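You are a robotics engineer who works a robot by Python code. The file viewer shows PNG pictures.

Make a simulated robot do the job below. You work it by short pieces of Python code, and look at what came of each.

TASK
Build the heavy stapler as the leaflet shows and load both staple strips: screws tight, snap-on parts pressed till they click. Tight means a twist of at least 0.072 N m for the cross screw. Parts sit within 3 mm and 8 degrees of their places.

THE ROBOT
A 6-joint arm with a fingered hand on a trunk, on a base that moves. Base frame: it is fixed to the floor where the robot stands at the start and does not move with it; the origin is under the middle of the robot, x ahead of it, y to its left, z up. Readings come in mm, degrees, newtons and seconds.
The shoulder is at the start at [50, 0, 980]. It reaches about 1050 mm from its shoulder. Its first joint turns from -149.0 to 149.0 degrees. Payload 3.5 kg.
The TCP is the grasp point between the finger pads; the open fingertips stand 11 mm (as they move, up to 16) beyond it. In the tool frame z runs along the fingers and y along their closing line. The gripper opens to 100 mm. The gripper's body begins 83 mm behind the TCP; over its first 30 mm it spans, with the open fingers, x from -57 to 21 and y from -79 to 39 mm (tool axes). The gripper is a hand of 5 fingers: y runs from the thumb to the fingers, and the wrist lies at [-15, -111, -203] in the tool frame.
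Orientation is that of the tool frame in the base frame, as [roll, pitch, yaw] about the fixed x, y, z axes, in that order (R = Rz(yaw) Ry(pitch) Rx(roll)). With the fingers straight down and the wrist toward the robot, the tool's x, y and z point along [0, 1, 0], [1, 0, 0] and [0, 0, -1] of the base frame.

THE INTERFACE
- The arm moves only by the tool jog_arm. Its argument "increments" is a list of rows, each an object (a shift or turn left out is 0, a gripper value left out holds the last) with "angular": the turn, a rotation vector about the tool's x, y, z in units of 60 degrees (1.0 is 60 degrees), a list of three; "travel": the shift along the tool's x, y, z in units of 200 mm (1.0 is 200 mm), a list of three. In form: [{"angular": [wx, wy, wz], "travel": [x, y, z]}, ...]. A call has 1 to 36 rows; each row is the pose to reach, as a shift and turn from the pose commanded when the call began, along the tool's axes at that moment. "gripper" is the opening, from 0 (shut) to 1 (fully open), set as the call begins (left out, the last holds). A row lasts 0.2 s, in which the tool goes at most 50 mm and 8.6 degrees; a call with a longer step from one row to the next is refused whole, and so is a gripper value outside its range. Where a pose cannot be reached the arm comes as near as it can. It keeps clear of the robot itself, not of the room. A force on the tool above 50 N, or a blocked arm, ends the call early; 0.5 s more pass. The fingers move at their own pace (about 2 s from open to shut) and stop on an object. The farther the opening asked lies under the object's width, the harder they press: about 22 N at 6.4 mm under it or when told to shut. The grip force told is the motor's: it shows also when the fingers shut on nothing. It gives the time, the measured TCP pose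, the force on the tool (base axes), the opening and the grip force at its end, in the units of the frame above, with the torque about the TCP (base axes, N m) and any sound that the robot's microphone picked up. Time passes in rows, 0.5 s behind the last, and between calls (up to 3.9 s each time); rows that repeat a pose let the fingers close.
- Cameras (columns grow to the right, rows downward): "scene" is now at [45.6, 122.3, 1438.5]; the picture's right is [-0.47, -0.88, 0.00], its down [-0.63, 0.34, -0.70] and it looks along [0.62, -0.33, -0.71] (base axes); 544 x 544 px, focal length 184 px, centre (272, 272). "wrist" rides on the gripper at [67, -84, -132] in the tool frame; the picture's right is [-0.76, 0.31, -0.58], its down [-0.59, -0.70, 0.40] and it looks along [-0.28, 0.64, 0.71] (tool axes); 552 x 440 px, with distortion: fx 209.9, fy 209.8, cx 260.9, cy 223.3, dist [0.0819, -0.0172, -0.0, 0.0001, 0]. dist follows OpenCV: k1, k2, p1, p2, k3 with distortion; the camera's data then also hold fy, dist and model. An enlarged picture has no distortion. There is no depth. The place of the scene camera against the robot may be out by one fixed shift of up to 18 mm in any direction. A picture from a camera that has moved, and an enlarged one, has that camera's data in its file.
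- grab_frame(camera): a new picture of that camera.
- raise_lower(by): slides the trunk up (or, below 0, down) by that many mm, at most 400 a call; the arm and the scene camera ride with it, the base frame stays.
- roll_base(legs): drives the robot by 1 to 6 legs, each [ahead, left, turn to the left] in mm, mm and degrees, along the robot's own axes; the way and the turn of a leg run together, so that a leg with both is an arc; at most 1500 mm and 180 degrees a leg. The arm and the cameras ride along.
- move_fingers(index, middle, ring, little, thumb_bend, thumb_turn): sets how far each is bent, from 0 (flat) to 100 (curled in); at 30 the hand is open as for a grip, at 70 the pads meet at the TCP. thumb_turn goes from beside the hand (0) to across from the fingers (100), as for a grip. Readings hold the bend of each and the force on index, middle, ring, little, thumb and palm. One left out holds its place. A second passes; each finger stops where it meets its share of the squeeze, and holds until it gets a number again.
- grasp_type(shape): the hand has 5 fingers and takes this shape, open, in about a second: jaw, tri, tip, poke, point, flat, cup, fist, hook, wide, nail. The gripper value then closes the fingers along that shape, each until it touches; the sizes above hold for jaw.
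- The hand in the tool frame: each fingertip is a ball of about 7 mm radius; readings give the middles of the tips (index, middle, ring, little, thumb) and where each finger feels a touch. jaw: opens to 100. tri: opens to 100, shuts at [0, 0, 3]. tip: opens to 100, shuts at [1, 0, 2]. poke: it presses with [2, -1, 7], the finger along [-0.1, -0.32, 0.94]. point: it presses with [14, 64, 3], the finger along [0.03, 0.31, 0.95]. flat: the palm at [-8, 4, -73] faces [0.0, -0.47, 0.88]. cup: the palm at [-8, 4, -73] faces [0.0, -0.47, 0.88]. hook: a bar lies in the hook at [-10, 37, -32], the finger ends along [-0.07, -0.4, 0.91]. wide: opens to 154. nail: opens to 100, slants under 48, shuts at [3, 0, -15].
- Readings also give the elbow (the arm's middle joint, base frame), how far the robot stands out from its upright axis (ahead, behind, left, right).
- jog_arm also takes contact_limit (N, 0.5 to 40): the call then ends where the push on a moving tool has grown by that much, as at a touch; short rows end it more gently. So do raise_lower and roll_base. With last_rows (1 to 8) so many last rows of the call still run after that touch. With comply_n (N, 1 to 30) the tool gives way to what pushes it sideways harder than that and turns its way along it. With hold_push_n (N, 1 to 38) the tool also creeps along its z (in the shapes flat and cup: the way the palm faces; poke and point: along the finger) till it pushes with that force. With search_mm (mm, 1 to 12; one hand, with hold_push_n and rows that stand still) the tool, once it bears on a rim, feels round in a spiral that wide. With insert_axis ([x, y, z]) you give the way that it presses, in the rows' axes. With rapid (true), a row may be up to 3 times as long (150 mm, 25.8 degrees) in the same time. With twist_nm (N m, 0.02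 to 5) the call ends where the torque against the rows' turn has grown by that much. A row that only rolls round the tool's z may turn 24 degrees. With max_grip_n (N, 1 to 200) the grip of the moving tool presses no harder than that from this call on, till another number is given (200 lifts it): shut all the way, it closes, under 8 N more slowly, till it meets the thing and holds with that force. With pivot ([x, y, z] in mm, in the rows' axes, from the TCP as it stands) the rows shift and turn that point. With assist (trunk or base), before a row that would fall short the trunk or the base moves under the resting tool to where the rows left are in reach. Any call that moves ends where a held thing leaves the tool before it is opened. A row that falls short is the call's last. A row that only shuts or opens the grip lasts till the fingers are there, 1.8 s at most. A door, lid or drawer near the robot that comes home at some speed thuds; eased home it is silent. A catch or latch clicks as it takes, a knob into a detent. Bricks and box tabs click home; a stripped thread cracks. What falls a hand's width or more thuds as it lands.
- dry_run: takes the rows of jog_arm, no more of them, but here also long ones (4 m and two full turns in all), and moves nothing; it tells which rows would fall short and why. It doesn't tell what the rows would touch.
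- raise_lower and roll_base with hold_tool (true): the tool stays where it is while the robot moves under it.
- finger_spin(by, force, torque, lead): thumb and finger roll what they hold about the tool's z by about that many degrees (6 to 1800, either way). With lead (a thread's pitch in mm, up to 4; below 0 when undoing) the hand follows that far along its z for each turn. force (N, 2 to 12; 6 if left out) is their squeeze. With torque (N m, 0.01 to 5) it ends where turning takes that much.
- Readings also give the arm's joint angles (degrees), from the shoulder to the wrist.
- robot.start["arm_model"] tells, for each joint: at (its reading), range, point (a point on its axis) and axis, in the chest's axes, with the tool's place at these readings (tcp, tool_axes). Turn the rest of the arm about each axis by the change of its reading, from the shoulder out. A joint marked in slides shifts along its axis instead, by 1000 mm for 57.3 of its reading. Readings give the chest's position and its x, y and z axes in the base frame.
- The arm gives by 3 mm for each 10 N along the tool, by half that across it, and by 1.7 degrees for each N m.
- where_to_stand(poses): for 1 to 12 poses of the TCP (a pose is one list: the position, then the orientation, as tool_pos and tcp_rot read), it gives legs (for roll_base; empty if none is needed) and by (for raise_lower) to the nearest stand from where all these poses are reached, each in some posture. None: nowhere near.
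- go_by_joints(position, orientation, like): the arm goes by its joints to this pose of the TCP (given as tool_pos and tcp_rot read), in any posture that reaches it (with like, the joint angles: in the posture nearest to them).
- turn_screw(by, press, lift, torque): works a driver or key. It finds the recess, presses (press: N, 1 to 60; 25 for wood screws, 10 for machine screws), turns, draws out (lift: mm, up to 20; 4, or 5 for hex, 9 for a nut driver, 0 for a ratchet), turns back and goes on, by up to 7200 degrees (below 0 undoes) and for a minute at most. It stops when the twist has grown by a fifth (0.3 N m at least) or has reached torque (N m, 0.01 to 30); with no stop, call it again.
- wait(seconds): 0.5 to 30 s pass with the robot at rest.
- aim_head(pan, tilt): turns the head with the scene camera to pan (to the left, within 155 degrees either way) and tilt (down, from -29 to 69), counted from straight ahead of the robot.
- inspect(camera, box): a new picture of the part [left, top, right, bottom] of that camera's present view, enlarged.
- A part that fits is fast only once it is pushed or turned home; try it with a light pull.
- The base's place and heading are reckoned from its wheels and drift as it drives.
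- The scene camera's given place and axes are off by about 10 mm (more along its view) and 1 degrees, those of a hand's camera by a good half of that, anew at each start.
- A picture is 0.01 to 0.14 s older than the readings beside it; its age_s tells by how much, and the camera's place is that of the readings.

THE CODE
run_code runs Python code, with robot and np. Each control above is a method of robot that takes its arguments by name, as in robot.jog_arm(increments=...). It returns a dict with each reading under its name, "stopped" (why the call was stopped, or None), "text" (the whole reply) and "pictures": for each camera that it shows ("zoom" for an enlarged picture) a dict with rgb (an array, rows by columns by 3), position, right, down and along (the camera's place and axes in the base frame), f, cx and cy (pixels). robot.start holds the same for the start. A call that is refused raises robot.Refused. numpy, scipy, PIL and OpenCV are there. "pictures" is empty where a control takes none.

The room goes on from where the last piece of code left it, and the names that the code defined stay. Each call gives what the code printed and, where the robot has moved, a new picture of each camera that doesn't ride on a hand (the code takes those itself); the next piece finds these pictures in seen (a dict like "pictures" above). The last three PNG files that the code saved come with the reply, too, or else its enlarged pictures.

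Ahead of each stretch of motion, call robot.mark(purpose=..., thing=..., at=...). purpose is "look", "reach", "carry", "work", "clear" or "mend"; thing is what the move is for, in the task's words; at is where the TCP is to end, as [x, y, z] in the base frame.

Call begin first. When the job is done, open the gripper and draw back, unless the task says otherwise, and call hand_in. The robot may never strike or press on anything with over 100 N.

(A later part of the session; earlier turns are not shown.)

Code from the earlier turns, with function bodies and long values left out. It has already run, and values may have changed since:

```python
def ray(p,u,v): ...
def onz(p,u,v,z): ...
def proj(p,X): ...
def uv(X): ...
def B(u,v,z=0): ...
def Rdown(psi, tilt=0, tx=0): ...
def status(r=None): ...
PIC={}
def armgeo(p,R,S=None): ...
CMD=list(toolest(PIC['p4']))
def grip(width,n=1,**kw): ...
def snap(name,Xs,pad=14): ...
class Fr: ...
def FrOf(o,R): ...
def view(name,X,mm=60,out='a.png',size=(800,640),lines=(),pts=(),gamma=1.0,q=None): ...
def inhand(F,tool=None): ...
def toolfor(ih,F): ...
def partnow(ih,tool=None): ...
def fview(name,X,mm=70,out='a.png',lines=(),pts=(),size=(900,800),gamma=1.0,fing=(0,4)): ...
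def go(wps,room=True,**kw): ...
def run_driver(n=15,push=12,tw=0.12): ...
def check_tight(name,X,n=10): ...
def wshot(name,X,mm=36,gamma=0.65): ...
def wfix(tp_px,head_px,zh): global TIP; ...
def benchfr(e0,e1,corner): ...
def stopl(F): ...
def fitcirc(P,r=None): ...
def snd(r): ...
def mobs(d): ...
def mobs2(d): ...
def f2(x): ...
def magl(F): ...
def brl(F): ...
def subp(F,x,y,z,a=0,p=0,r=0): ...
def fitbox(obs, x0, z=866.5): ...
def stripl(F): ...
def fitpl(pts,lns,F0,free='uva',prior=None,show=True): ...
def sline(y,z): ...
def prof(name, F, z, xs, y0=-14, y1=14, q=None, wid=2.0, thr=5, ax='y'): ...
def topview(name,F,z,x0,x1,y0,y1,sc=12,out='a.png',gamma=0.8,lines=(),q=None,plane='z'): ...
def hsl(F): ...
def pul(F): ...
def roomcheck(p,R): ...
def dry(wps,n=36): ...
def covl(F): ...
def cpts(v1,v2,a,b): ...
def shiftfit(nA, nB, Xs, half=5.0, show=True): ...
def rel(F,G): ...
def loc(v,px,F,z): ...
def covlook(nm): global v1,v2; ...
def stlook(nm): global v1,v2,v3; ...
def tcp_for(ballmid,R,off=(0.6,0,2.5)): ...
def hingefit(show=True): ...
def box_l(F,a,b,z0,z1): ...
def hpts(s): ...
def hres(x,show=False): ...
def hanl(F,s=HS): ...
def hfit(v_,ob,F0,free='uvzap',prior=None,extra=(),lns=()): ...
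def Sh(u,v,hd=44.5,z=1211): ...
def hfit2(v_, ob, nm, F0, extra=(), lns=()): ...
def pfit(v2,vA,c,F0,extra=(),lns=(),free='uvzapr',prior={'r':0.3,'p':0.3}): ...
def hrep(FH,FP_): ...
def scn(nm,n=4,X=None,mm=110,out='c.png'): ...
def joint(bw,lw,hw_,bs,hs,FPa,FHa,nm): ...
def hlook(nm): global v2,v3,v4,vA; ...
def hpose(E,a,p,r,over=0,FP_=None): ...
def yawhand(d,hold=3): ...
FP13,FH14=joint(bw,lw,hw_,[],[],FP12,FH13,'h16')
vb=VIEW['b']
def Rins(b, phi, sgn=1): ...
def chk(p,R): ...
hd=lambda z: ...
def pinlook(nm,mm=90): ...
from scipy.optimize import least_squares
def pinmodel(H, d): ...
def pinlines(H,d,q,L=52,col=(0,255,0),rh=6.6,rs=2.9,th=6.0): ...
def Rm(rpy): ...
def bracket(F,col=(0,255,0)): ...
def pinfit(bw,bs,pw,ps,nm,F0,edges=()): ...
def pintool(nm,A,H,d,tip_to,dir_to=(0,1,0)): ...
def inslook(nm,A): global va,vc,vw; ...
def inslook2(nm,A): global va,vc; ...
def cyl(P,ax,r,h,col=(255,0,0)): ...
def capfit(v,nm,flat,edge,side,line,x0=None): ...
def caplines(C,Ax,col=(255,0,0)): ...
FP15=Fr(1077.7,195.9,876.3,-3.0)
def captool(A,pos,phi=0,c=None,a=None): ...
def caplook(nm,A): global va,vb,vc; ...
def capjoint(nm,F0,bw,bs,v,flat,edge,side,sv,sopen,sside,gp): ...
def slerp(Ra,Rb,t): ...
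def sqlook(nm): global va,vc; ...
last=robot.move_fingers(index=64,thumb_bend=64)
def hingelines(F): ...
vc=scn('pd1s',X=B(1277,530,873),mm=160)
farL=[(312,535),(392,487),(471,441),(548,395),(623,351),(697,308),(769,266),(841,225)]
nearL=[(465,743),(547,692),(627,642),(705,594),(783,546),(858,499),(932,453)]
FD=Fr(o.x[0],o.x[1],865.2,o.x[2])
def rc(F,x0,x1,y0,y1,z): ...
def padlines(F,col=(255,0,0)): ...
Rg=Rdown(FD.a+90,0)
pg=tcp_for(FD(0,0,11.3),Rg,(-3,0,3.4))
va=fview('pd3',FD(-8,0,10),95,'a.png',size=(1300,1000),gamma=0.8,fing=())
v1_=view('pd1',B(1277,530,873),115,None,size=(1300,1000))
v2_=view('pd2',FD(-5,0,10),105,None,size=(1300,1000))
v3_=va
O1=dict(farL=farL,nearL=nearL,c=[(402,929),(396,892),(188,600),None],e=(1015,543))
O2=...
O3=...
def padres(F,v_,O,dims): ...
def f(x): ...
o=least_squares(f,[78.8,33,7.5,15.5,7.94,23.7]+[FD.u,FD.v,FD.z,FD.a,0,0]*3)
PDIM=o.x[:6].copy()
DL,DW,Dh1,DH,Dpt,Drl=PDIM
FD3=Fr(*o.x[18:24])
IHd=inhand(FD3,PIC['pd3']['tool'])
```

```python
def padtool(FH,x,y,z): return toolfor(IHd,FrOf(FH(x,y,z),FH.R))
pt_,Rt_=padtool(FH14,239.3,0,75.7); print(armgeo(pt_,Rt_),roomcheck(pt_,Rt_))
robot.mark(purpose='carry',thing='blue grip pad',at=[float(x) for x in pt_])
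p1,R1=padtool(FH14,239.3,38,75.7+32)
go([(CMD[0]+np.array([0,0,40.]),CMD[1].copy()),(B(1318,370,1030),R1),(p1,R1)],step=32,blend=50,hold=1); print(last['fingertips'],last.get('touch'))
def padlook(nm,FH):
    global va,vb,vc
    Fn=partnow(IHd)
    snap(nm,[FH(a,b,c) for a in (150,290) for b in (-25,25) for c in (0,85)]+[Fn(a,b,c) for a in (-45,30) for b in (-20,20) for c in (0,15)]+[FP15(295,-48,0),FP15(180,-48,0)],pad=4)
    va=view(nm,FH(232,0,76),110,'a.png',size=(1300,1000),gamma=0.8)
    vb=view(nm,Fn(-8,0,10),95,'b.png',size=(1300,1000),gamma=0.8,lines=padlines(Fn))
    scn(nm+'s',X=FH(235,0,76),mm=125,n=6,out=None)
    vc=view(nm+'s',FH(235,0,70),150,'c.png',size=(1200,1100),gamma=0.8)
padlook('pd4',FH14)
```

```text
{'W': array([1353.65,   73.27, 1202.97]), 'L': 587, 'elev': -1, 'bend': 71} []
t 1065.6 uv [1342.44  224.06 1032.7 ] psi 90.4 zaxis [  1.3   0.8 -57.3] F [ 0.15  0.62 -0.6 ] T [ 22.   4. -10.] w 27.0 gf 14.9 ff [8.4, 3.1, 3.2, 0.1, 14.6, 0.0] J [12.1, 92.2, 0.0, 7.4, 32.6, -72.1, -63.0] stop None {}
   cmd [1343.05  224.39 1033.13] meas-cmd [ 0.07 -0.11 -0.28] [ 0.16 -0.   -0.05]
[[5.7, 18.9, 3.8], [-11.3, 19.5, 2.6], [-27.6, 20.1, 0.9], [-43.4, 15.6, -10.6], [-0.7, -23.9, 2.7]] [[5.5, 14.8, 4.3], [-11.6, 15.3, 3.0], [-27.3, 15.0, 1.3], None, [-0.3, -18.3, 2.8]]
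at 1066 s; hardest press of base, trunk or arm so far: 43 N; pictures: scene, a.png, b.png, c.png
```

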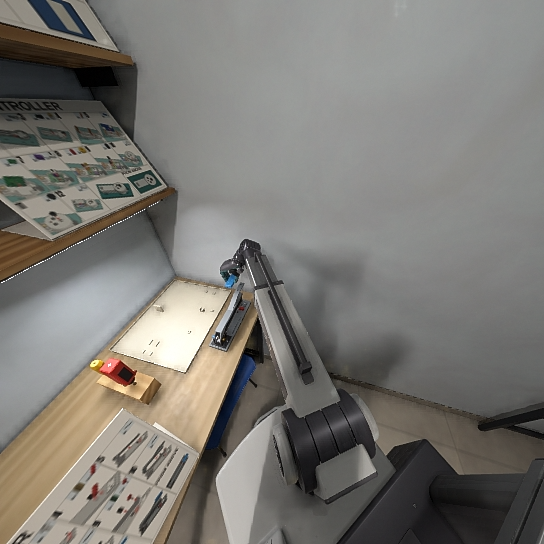

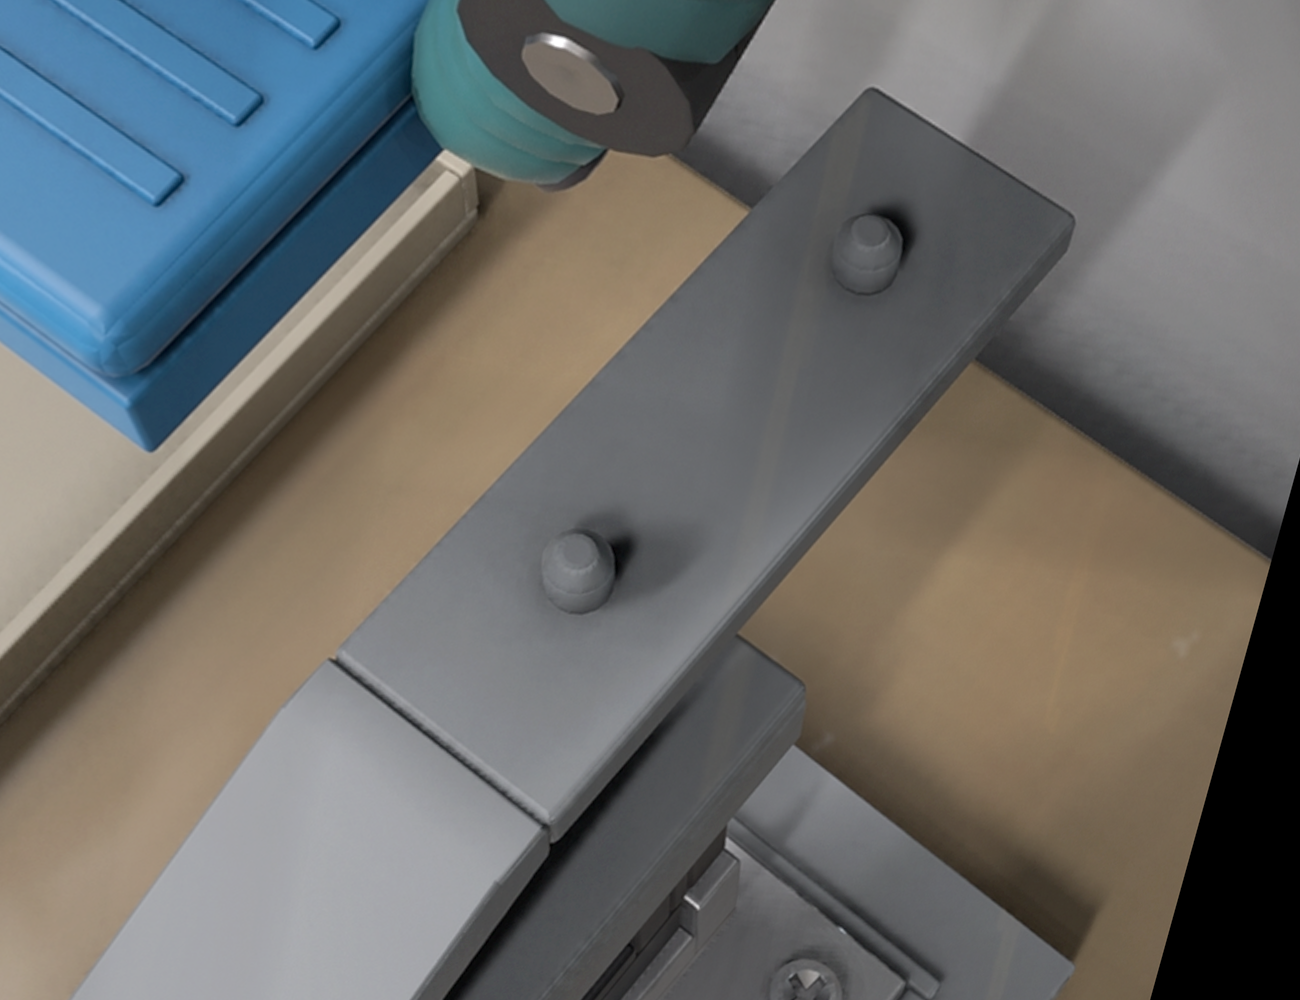

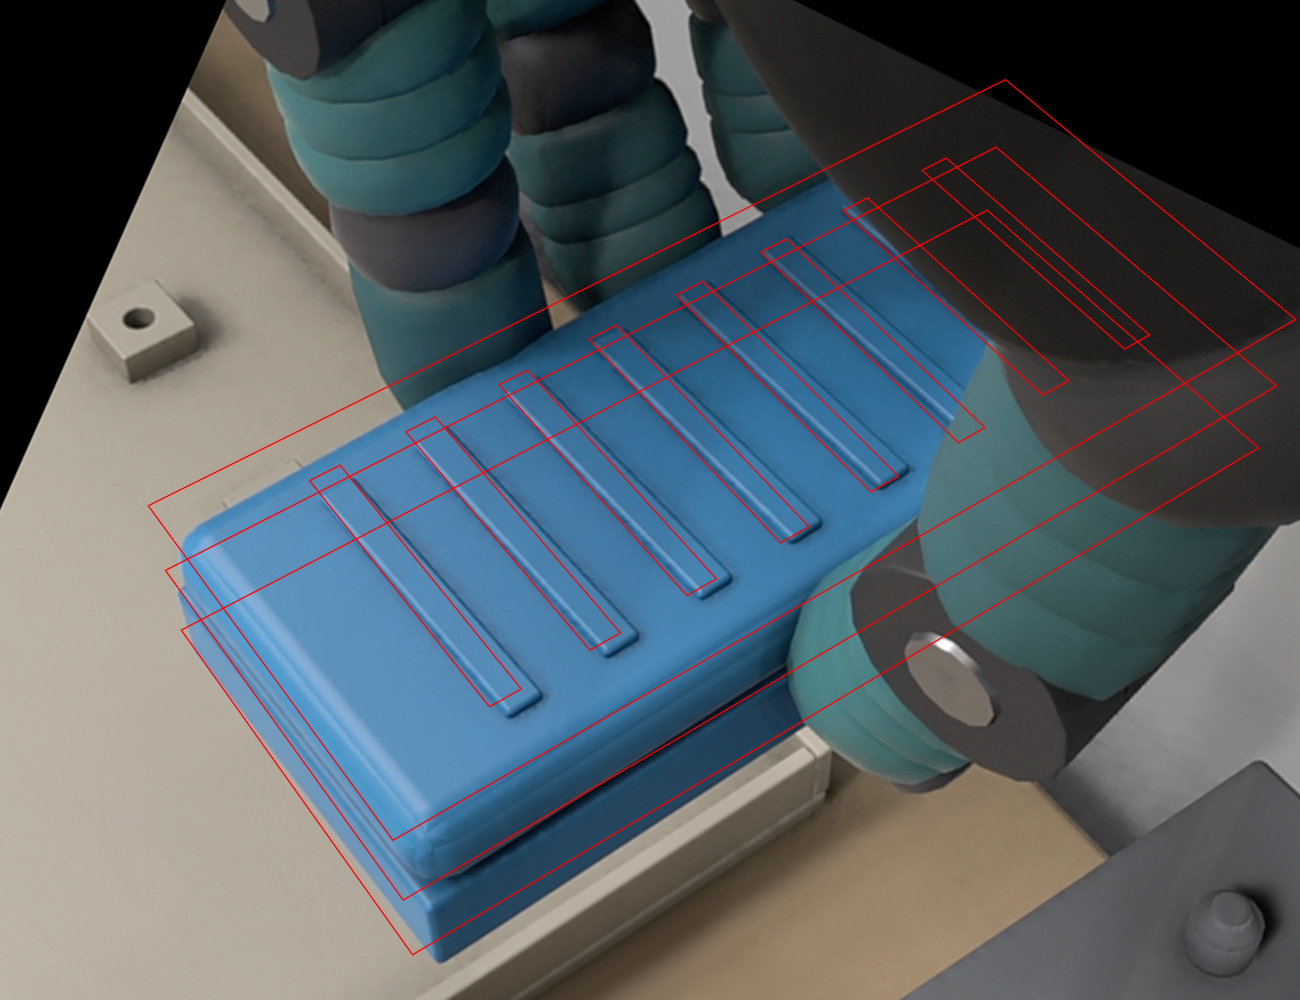

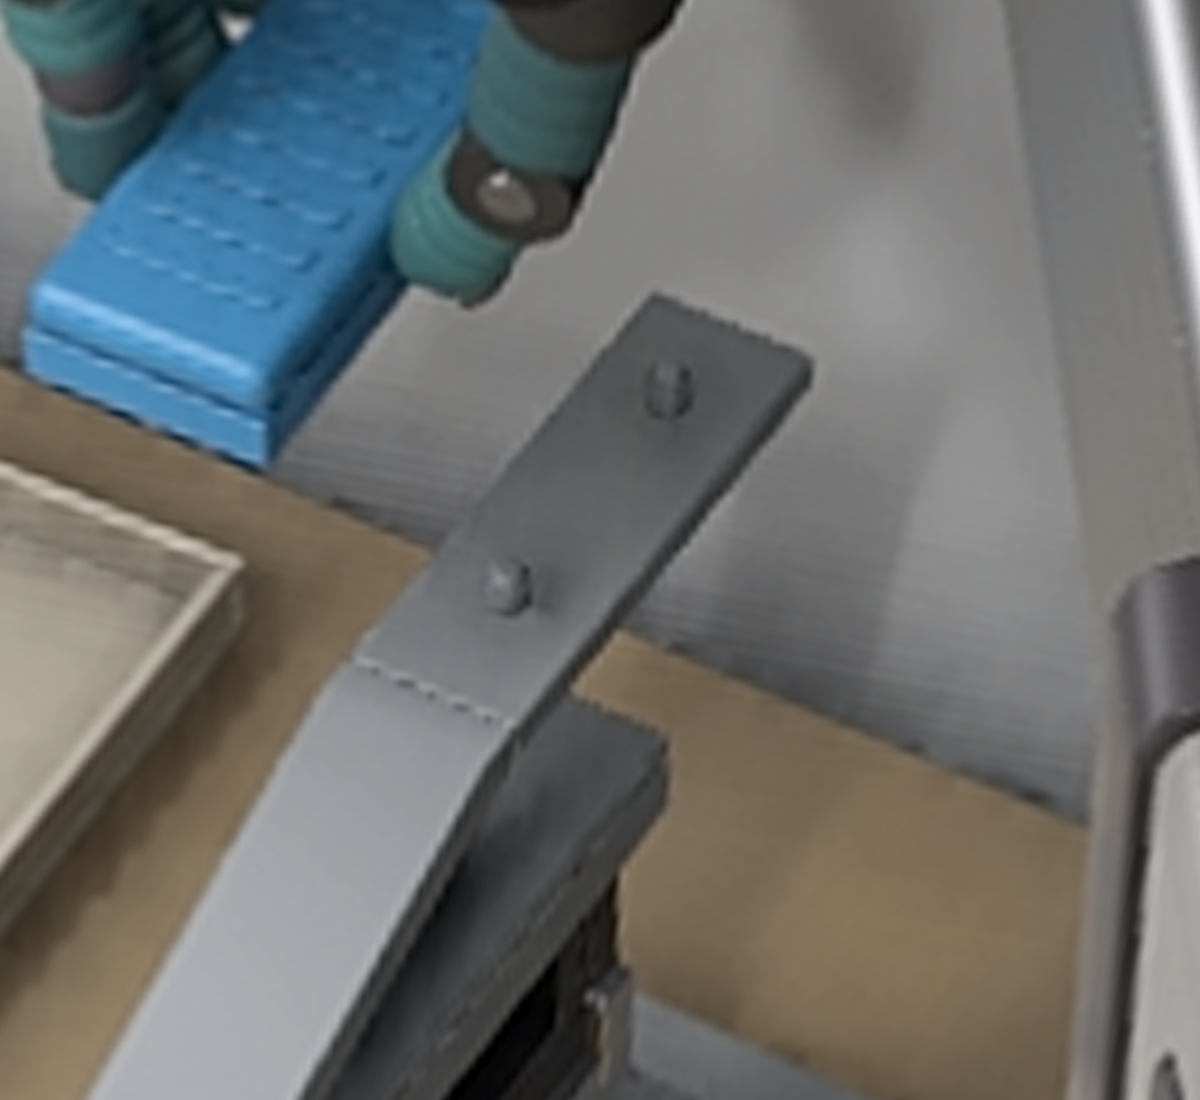

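```python
GD=dict(x0=-38.0,x1=35.0,hw=11.2,pp=19.3,ph=6.0)
def gpts(g): return dict(rf=(g[0],g[2],0),rn=(g[0],-g[2],0),fn=(g[1],-g[2],0),ff=(g[1],g[2],0),t1=(-g[3],0,g[4]),t2=(g[3],0,g[4]),b1=(-g[3],0,0),b2=(g[3],0,0),hb=(-4.6,-14.4,-30.2))
def padjoint(nm,G0,gw,gs,vb,O,vc,OS,free=False,g0=None,ymid=-2.0):
    p_,R_=PIC[nm]['tool']; F0=partnow(IHd,PIC[nm]['tool']); g0=np.array(GDIM if g0 is None else g0,float)
    mmerr=lambda v_,X,px:(proj(v_,X)[0]-px)*np.linalg.norm(X-v_['position'])/v_['f']
    def un(x): return Fr(*x[:6]),Fr(*x[6:12]),x[12:15],g0+x[15:20]
    def f(x):
        G_,F_,dd,g=un(x); P=gpts(g); r=[]
        for v_,k,px,w in gw: r+=list(w*mmerr(v_,G_(*P[k]),px))
        for v_,k,px,w in gs: r+=list(w*mmerr(v_,G_(*P[k])+dd,px))
        r+=list(0.8*np.array(padres(F_,vb,O,PDIM)))
        for P_,px in zip([(-DL/2,-DW/2,0),(-DL/2,-DW/2,Dh1),(-DL/2,DW/2,Dh1),(-DL/2,DW/2,0)],OS):
            if px: r+=list(0.4*mmerr(vc,F_(*P_)+dd,px))
        r+=[0.3*F_.inv(p_+R_@np.array([0,ymid,3]))[1],0.15*(F_.inv(p_+R_@np.array([0,ymid,3]))[2]-9.6),0.15*(G_.p-G0.p),0.15*(G_.r-G0.r),0.1*(G_.z-G0.z)]+list(0.01*dd)+list((np.array([.5,.5,1,.3,.2]) if free else 30)*x[15:20])
        return np.array(r)
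    o=least_squares(f,np.r_[G0.u,G0.v,G0.z,G0.a,G0.p,G0.r,F0.u,F0.v,F0.z,F0.a,F0.p,F0.r,np.zeros(8)]); G_,F_,dd,g=un(o.x)
    print(G_,F_,g.round(2),'scene',uv(dd).round(1)); print(o.fun.round(1)); print('pad on plate: centre',G_.inv(F_(0,0,0)).round(1),'holes',G_.inv(F_(-g[3],0,0)).round(1),G_.inv(F_(g[3],0,0)).round(1),'roll',round(F_.r-G_.r,1))
    return G_,F_,g
G0=FrOf(FH14(239.3,0,75.7),FH14.R)
gw=[(va,'rf',(335,655),1),(va,'rn',(556,822),1),(va,'fn',(1078,219),1),(va,'ff',(873,84),1),(va,'t1',(576,549),1),(va,'t2',(871,231),1),(va,'b1',(579,581),0.6),(va,'b2',(864,266),0.6),(va,'hb',(807,686),0.4)]
gs=[(vc,'rf',(355,657),.4),(vc,'rn',(512,722),.4),(vc,'fn',(816,362),.5),(vc,'ff',(655,292),.5),(vc,'t1',(510,568),.3),(vc,'t2',(668,370),.3),(vc,'hb',(668,742),.3)]
O=dict(farL=[(324,492),(420,442),(513,394),(602,347)],nearL=[(509,716),(607,656),(702,598),(793,542),(882,489)],c=[(441,964),(429,907),(177,592),(190,637)],e=(808,728))
FG,Fp,GDIM=padjoint('pd4',G0,gw,gs,vb,O,vc,[(266,470),(267,425),(24,330),(24,372)],free=True,g0=[-38,35,11.2,19.3,6],ymid=-1.8)
print('base corner',uv(onz(va,1076,967,876.5)),uv(FP15(288.4,-43.6,0)))
```

```text
Fr(1348.70,184.40,988.60,-1.67,p=0.01,r=-0.01) Fr(1347.46,222.16,1020.14,-0.82,p=-0.64,r=0.06) [-37.34  35.87  11.53  19.72   6.11] scene [-9.4  0.6  4.9]
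[ 0.1 -0.2 -0.4  0.1 -0.1 -0.1 -0.2  0.2  0.3  0.1  0.1 -0.   0.1  0.
  0.1  0.1  0.  -0.  -0.1 -0.   0.2  0.2 -0.1 -0.3  0.   0.1 -0.  -0.1
  0.1 -0.1  0.1 -0.4 -0.1 -0.  -0.1 -0.1 -0.2 -0.1 -0.3 -0.1  0.1 -0.1
  0.1 -0.1  0.1  0.   0.2  0.1  0.1  0.1 -0.2 -0.  -0.   0.1  0.1 -0.4
  0.2  0.4  0.  -0.   0.1 -0.2  0.2 -0.   0.   0.1  0.1  0.1  0.1  0.1
 -0.   0.  -0.1  0.1  0.   0.3  0.4  0.3  0.1  0. ]
pad on plate: centre [-2.3 37.7 31.5] holes [-22.1  37.4  31.3] [17.4 38.  31.8] roll 0.1
base corner [1362.63  135.81  876.5 ] [1363.42  137.27  876.3 ]
at 1066 s; hardest press of base, trunk or arm so far: 43 N; pictures: none, as the robot has not moved
```

```python
IHd=inhand(Fp,PIC['pd4']['tool']); FG=Fr(FG.u,FG.v,FG.z,FG.a,-0.3,0)
def padtool(G_,x,y,z): return toolfor(IHd,FrOf(G_(x,y,z),G_.R))
print(CMD[0]-PIC['pd4']['tool'][0])
go([padtool(FG,0,4,20),padtool(FG,0,0,9.5)],step=10,blend=8,hold=2,upd=False); print(last['fingertips'],last.get('touch'))
def padlook(nm,G_):
    global va,vb,vc
    Fn=partnow(IHd)
    snap(nm,[G_(a,b,c) for a in (-90,45) for b in (-25,25) for c in (-60,15)]+[FP15(295,-48,0),FP15(180,-48,0)],pad=4)
    P=gpts(GDIM); gl=[(rc(G_,GDIM[0],GDIM[1],-GDIM[2],GDIM[2],0),(0,255,0)),([G_(-60,-14.4,-30.2),G_(-4.6,-14.4,-30.2),G_(-4.6,14.4,-30.2)],(0,255,0))]
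    va=view(nm,G_(-25,-5,-8),110,'a.png',size=(1300,1100),gamma=0.8,lines=gl)
    vb=view(nm,Fn(-8,0,10),95,'b.png',size=(1300,1000),gamma=0.8)
    scn(nm+'s',X=G_(-5,0,0),mm=125,n=6,out=None)
    vc=view(nm+'s',G_(-12,0,-2),120,'c.png',size=(1200,1100),gamma=0.8)
padlook('pd5',FG)
```

```text
[0. 0. 0.]
t 1067.6 uv [1342.86  188.16 1010.5 ] psi 89.6 zaxis [  0.8   0.9 -57.3] F [-0.66 -0.13 -0.1 ] T [-12.  16. -30.] w 26.7 gf 14.8 ff [8.6, 2.4, 3.1, 0.1, 14.1, 0.0] J [15.2, 90.0, 0.0, 6.2, 33.7, -71.6, -65.9] stop None {}
   cmd [1344.35  186.71 1011.11] meas-cmd [-1.07  0.96 -1.49] [ 0.23  0.09 -0.09]
[[5.7, 18.9, 3.8], [-11.3, 19.5, 2.6], [-27.6, 20.1, 0.9], [-43.4, 15.6, -10.6], [0.4, -23.3, 3.2]] [[6.2, 14.9, 3.4], [-11.5, 14.1, 2.6], [-27.1, 15.2, 1.2], None, [-0.8, -19.0, 2.9]]
at 1068 s; hardest press of base, trunk or arm so far: 43 N; pictures: scene, a.png, b.png, c.png
```

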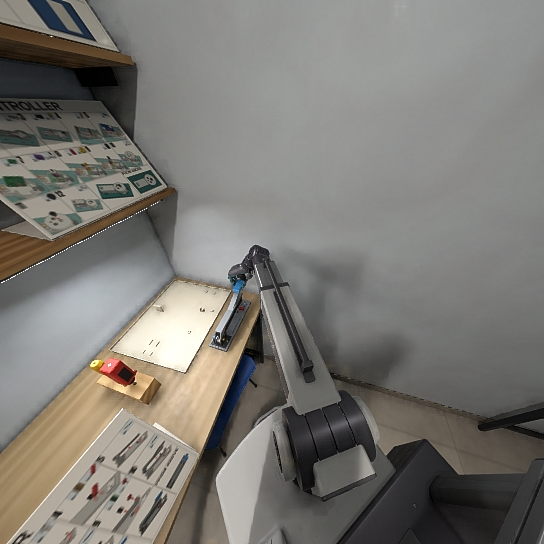

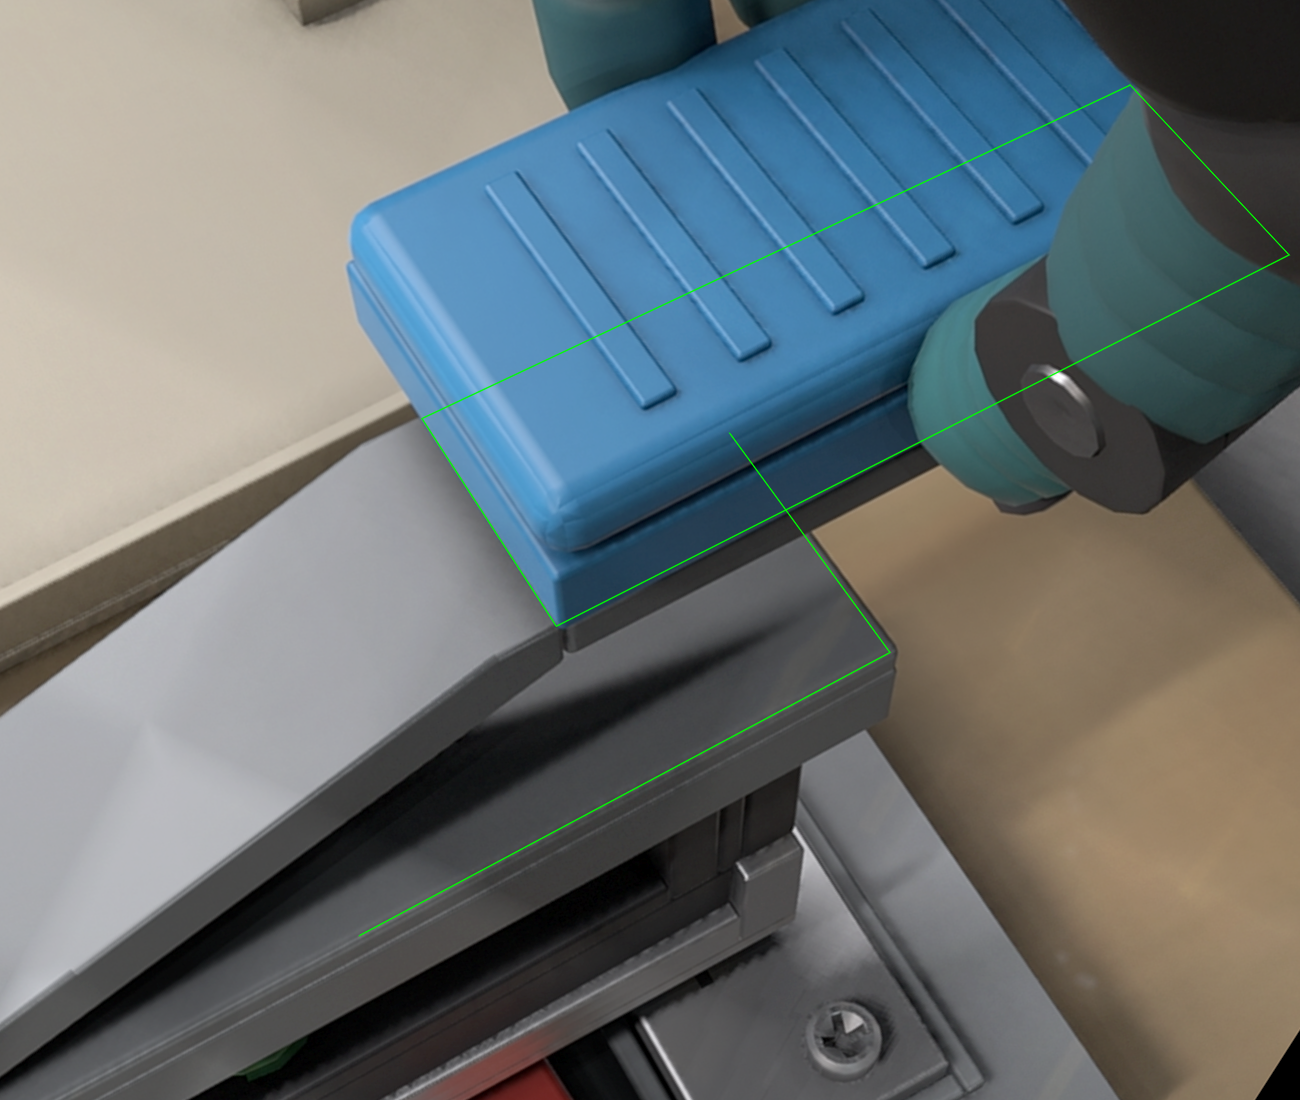

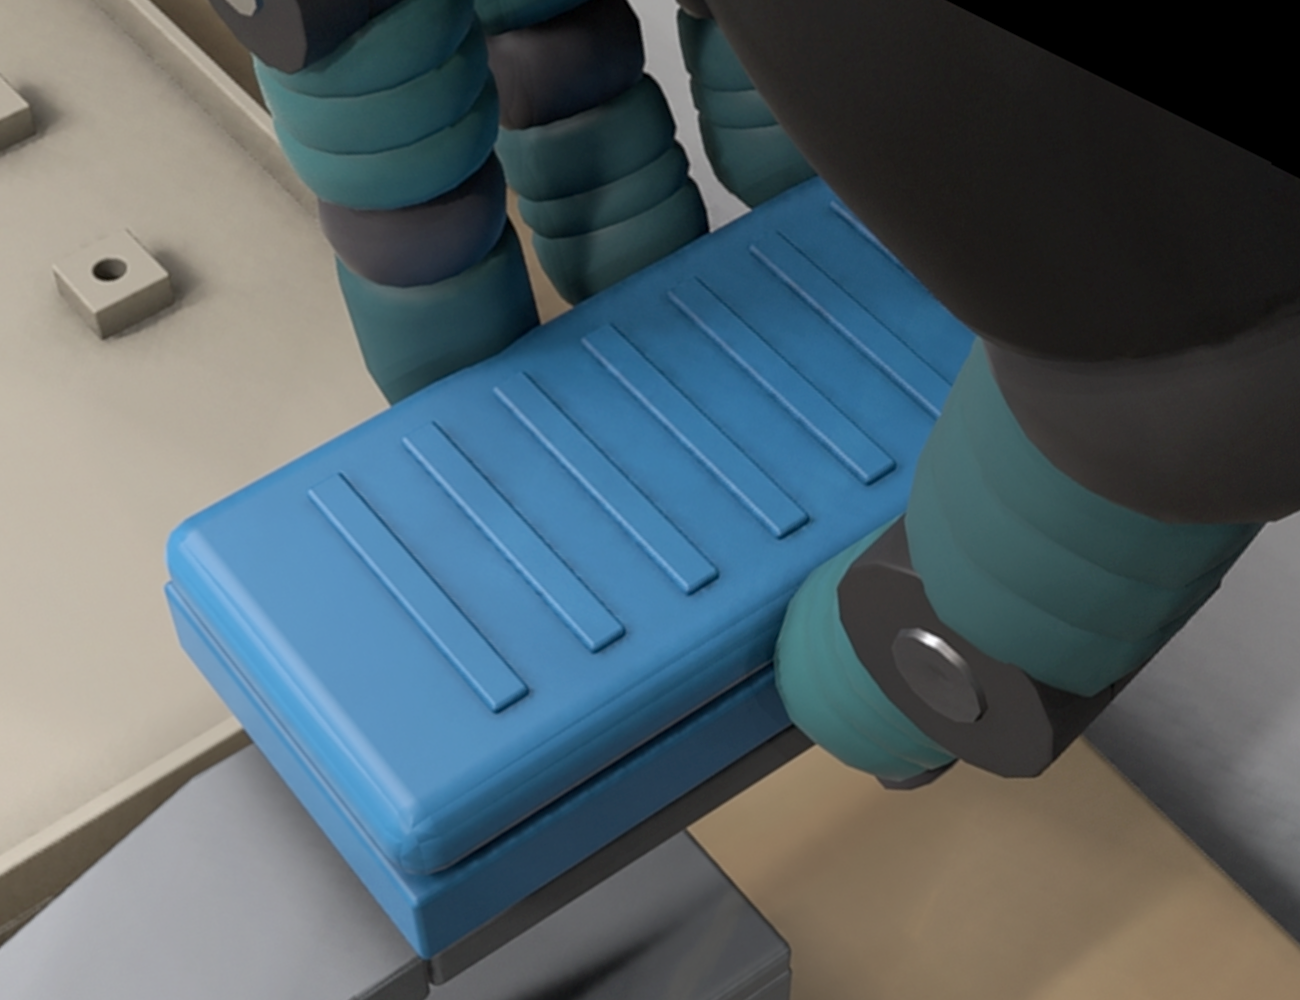

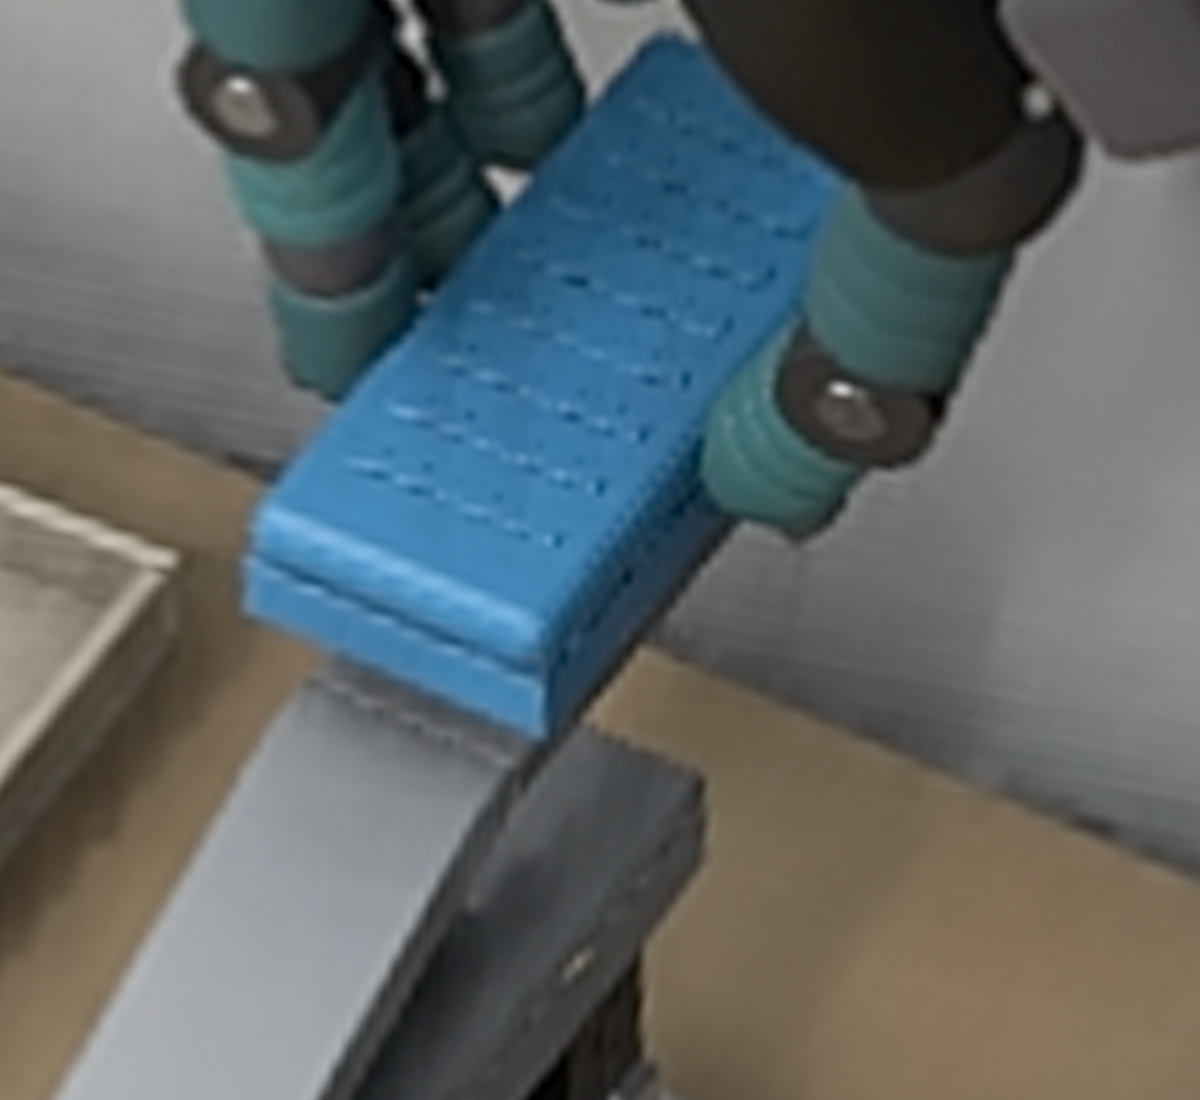

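```python
v4a=view('pd4',FH14(232,0,76),110,None,size=(1300,1000)); FG4=Fr(1348.70,184.40,988.60,-1.67,0,0)
def onplane(v_,px,F,z):
    o_,d_=ray(v_,*px); n=F.R[:,2]; return F.inv(o_+d_*((F(0,0,z)-o_)@n)/(d_@n))
hb_=onplane(v4a,(807,686),FG4,-30.2); rnb_=onplane(v4a,(553,846),FG4,-3.0); print(hb_,rnb_)
_gp0=gpts
def gpts(g): return dict(rf=(g[0],g[2],0),rn=(g[0],-g[2],0),fn=(g[1],-g[2],0),ff=(g[1],g[2],0),t1=(-g[3],0,g[4]),t2=(g[3],0,g[4]),b1=(-g[3],0,0),b2=(g[3],0,0),hb=tuple(hb_),rnb=tuple(rnb_))
gw=[(va,'rnb',(567,656),1),(va,'hb',(898,652),1)]
gs=[(vc,'rf',(318,678),.5),(vc,'rn',(513,762),.5),(vc,'hb',(704,778),.4)]
O=dict(farL=[(307,489),(402,438),(493,389),(581,341),(667,294),(750,248)],nearL=[(497,712),(595,652),(690,594),(782,537),(871,484)],c=[(428,960),(417,903),(163,586),(180,640)],e=(790,729))
FG5,Fp,_=padjoint('pd5',FG4,gw,gs,vb,O,vc,[(547,742),(547,678),(245,560),(246,612)],ymid=-2.0)
```

```text
[ -4.68 -14.39 -30.2 ] [-38.  -12.2  -3. ]
Fr(1349.65,184.06,988.13,-1.61,p=-0.05,r=0.26) Fr(1348.56,184.46,998.30,-1.34,p=-0.62,r=-0.24) [-37.34  35.87  11.53  19.72   6.11] scene [-6.6  3.2  0.6]
[ 0.  -0.1 -0.1  0.1 -0.1 -0.   0.2  0.2  0.1 -0.2  0.   0.   0.  -0.
  0.  -0.1  0.  -0.1 -0.  -0.  -0.   0.   0.1 -0.1  0.1 -0.1  0.  -0.1
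  0.   0.  -0.1  0.  -0.1  0.1  0.   0.2  0.  -0.1 -0.   0.2 -0.1 -0.1
 -0.2 -0.1  0.3  0.  -0.   0.1 -0.1  0.   0.  -0.   0.  -0.  -0.   0.1
  0.   0.   0.  -0.   0.   0. ]
pad on plate: centre [-1.1  0.4 10.2] holes [-20.8   0.3  10. ] [18.6  0.5 10.4] roll -0.5
at 1068 s; hardest press of base, trunk or arm so far: 43 N; pictures: none, as the robot has not moved
```

```python
IHd=inhand(Fp,PIC['pd5']['tool']); FG=Fr(FG5.u,FG5.v,FG5.z,FG5.a,-0.2,0)
robot.mark(purpose='work',thing='blue grip pad',at=[float(x) for x in padtool(FG,0,0,0)[0]])
go([padtool(FG,0.1,0,7.5),padtool(FG,0.1,0,-1.5)],step=2.0,blend=1,hold=1,contact_limit=4.0,upd=False); print(last['fingertips'],last.get('touch'),'HEARD',last.get('heard'))
print('pad on plate by kinematics',FG.inv(partnow(IHd)(0,0,0)).round(1))
padlook('pd6',FG)
```

```text
t 1069.7 uv [1344.93  186.47 1000.4 ] psi 89.4 zaxis [  0.7   0.9 -57.3] F [ 0.32 -0.25  2.  ] T [  2.  14. -30.] w 26.6 gf 15.3 ff [9.1, 2.4, 2.1, 0.1, 13.4, 0.0] J [15.4, 89.0, 0.0, 6.3, 34.0, -71.0, -66.6] stop None {'heard': 'snap'}
   cmd [1345.65  186.28  999.48] meas-cmd [-0.19 -0.22  0.37] [-0.03 -0.23  0.06]
[[5.7, 18.9, 3.8], [-10.4, 20.1, 2.9], [-28.3, 19.0, 0.0], [-43.4, 15.6, -10.6], [0.4, -23.3, 3.2]] [[6.1, 14.9, 3.6], [-10.2, 15.5, 3.6], [-28.0, 14.3, 0.1], None, [-0.1, -18.9, 2.5]] HEARD snap
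pad on plate by kinematics [ 0.1 -0.  -1.5]
at 1070 s; hardest press of base, trunk or arm so far: 43 N; pictures: scene, a.png, b.png, c.png
```

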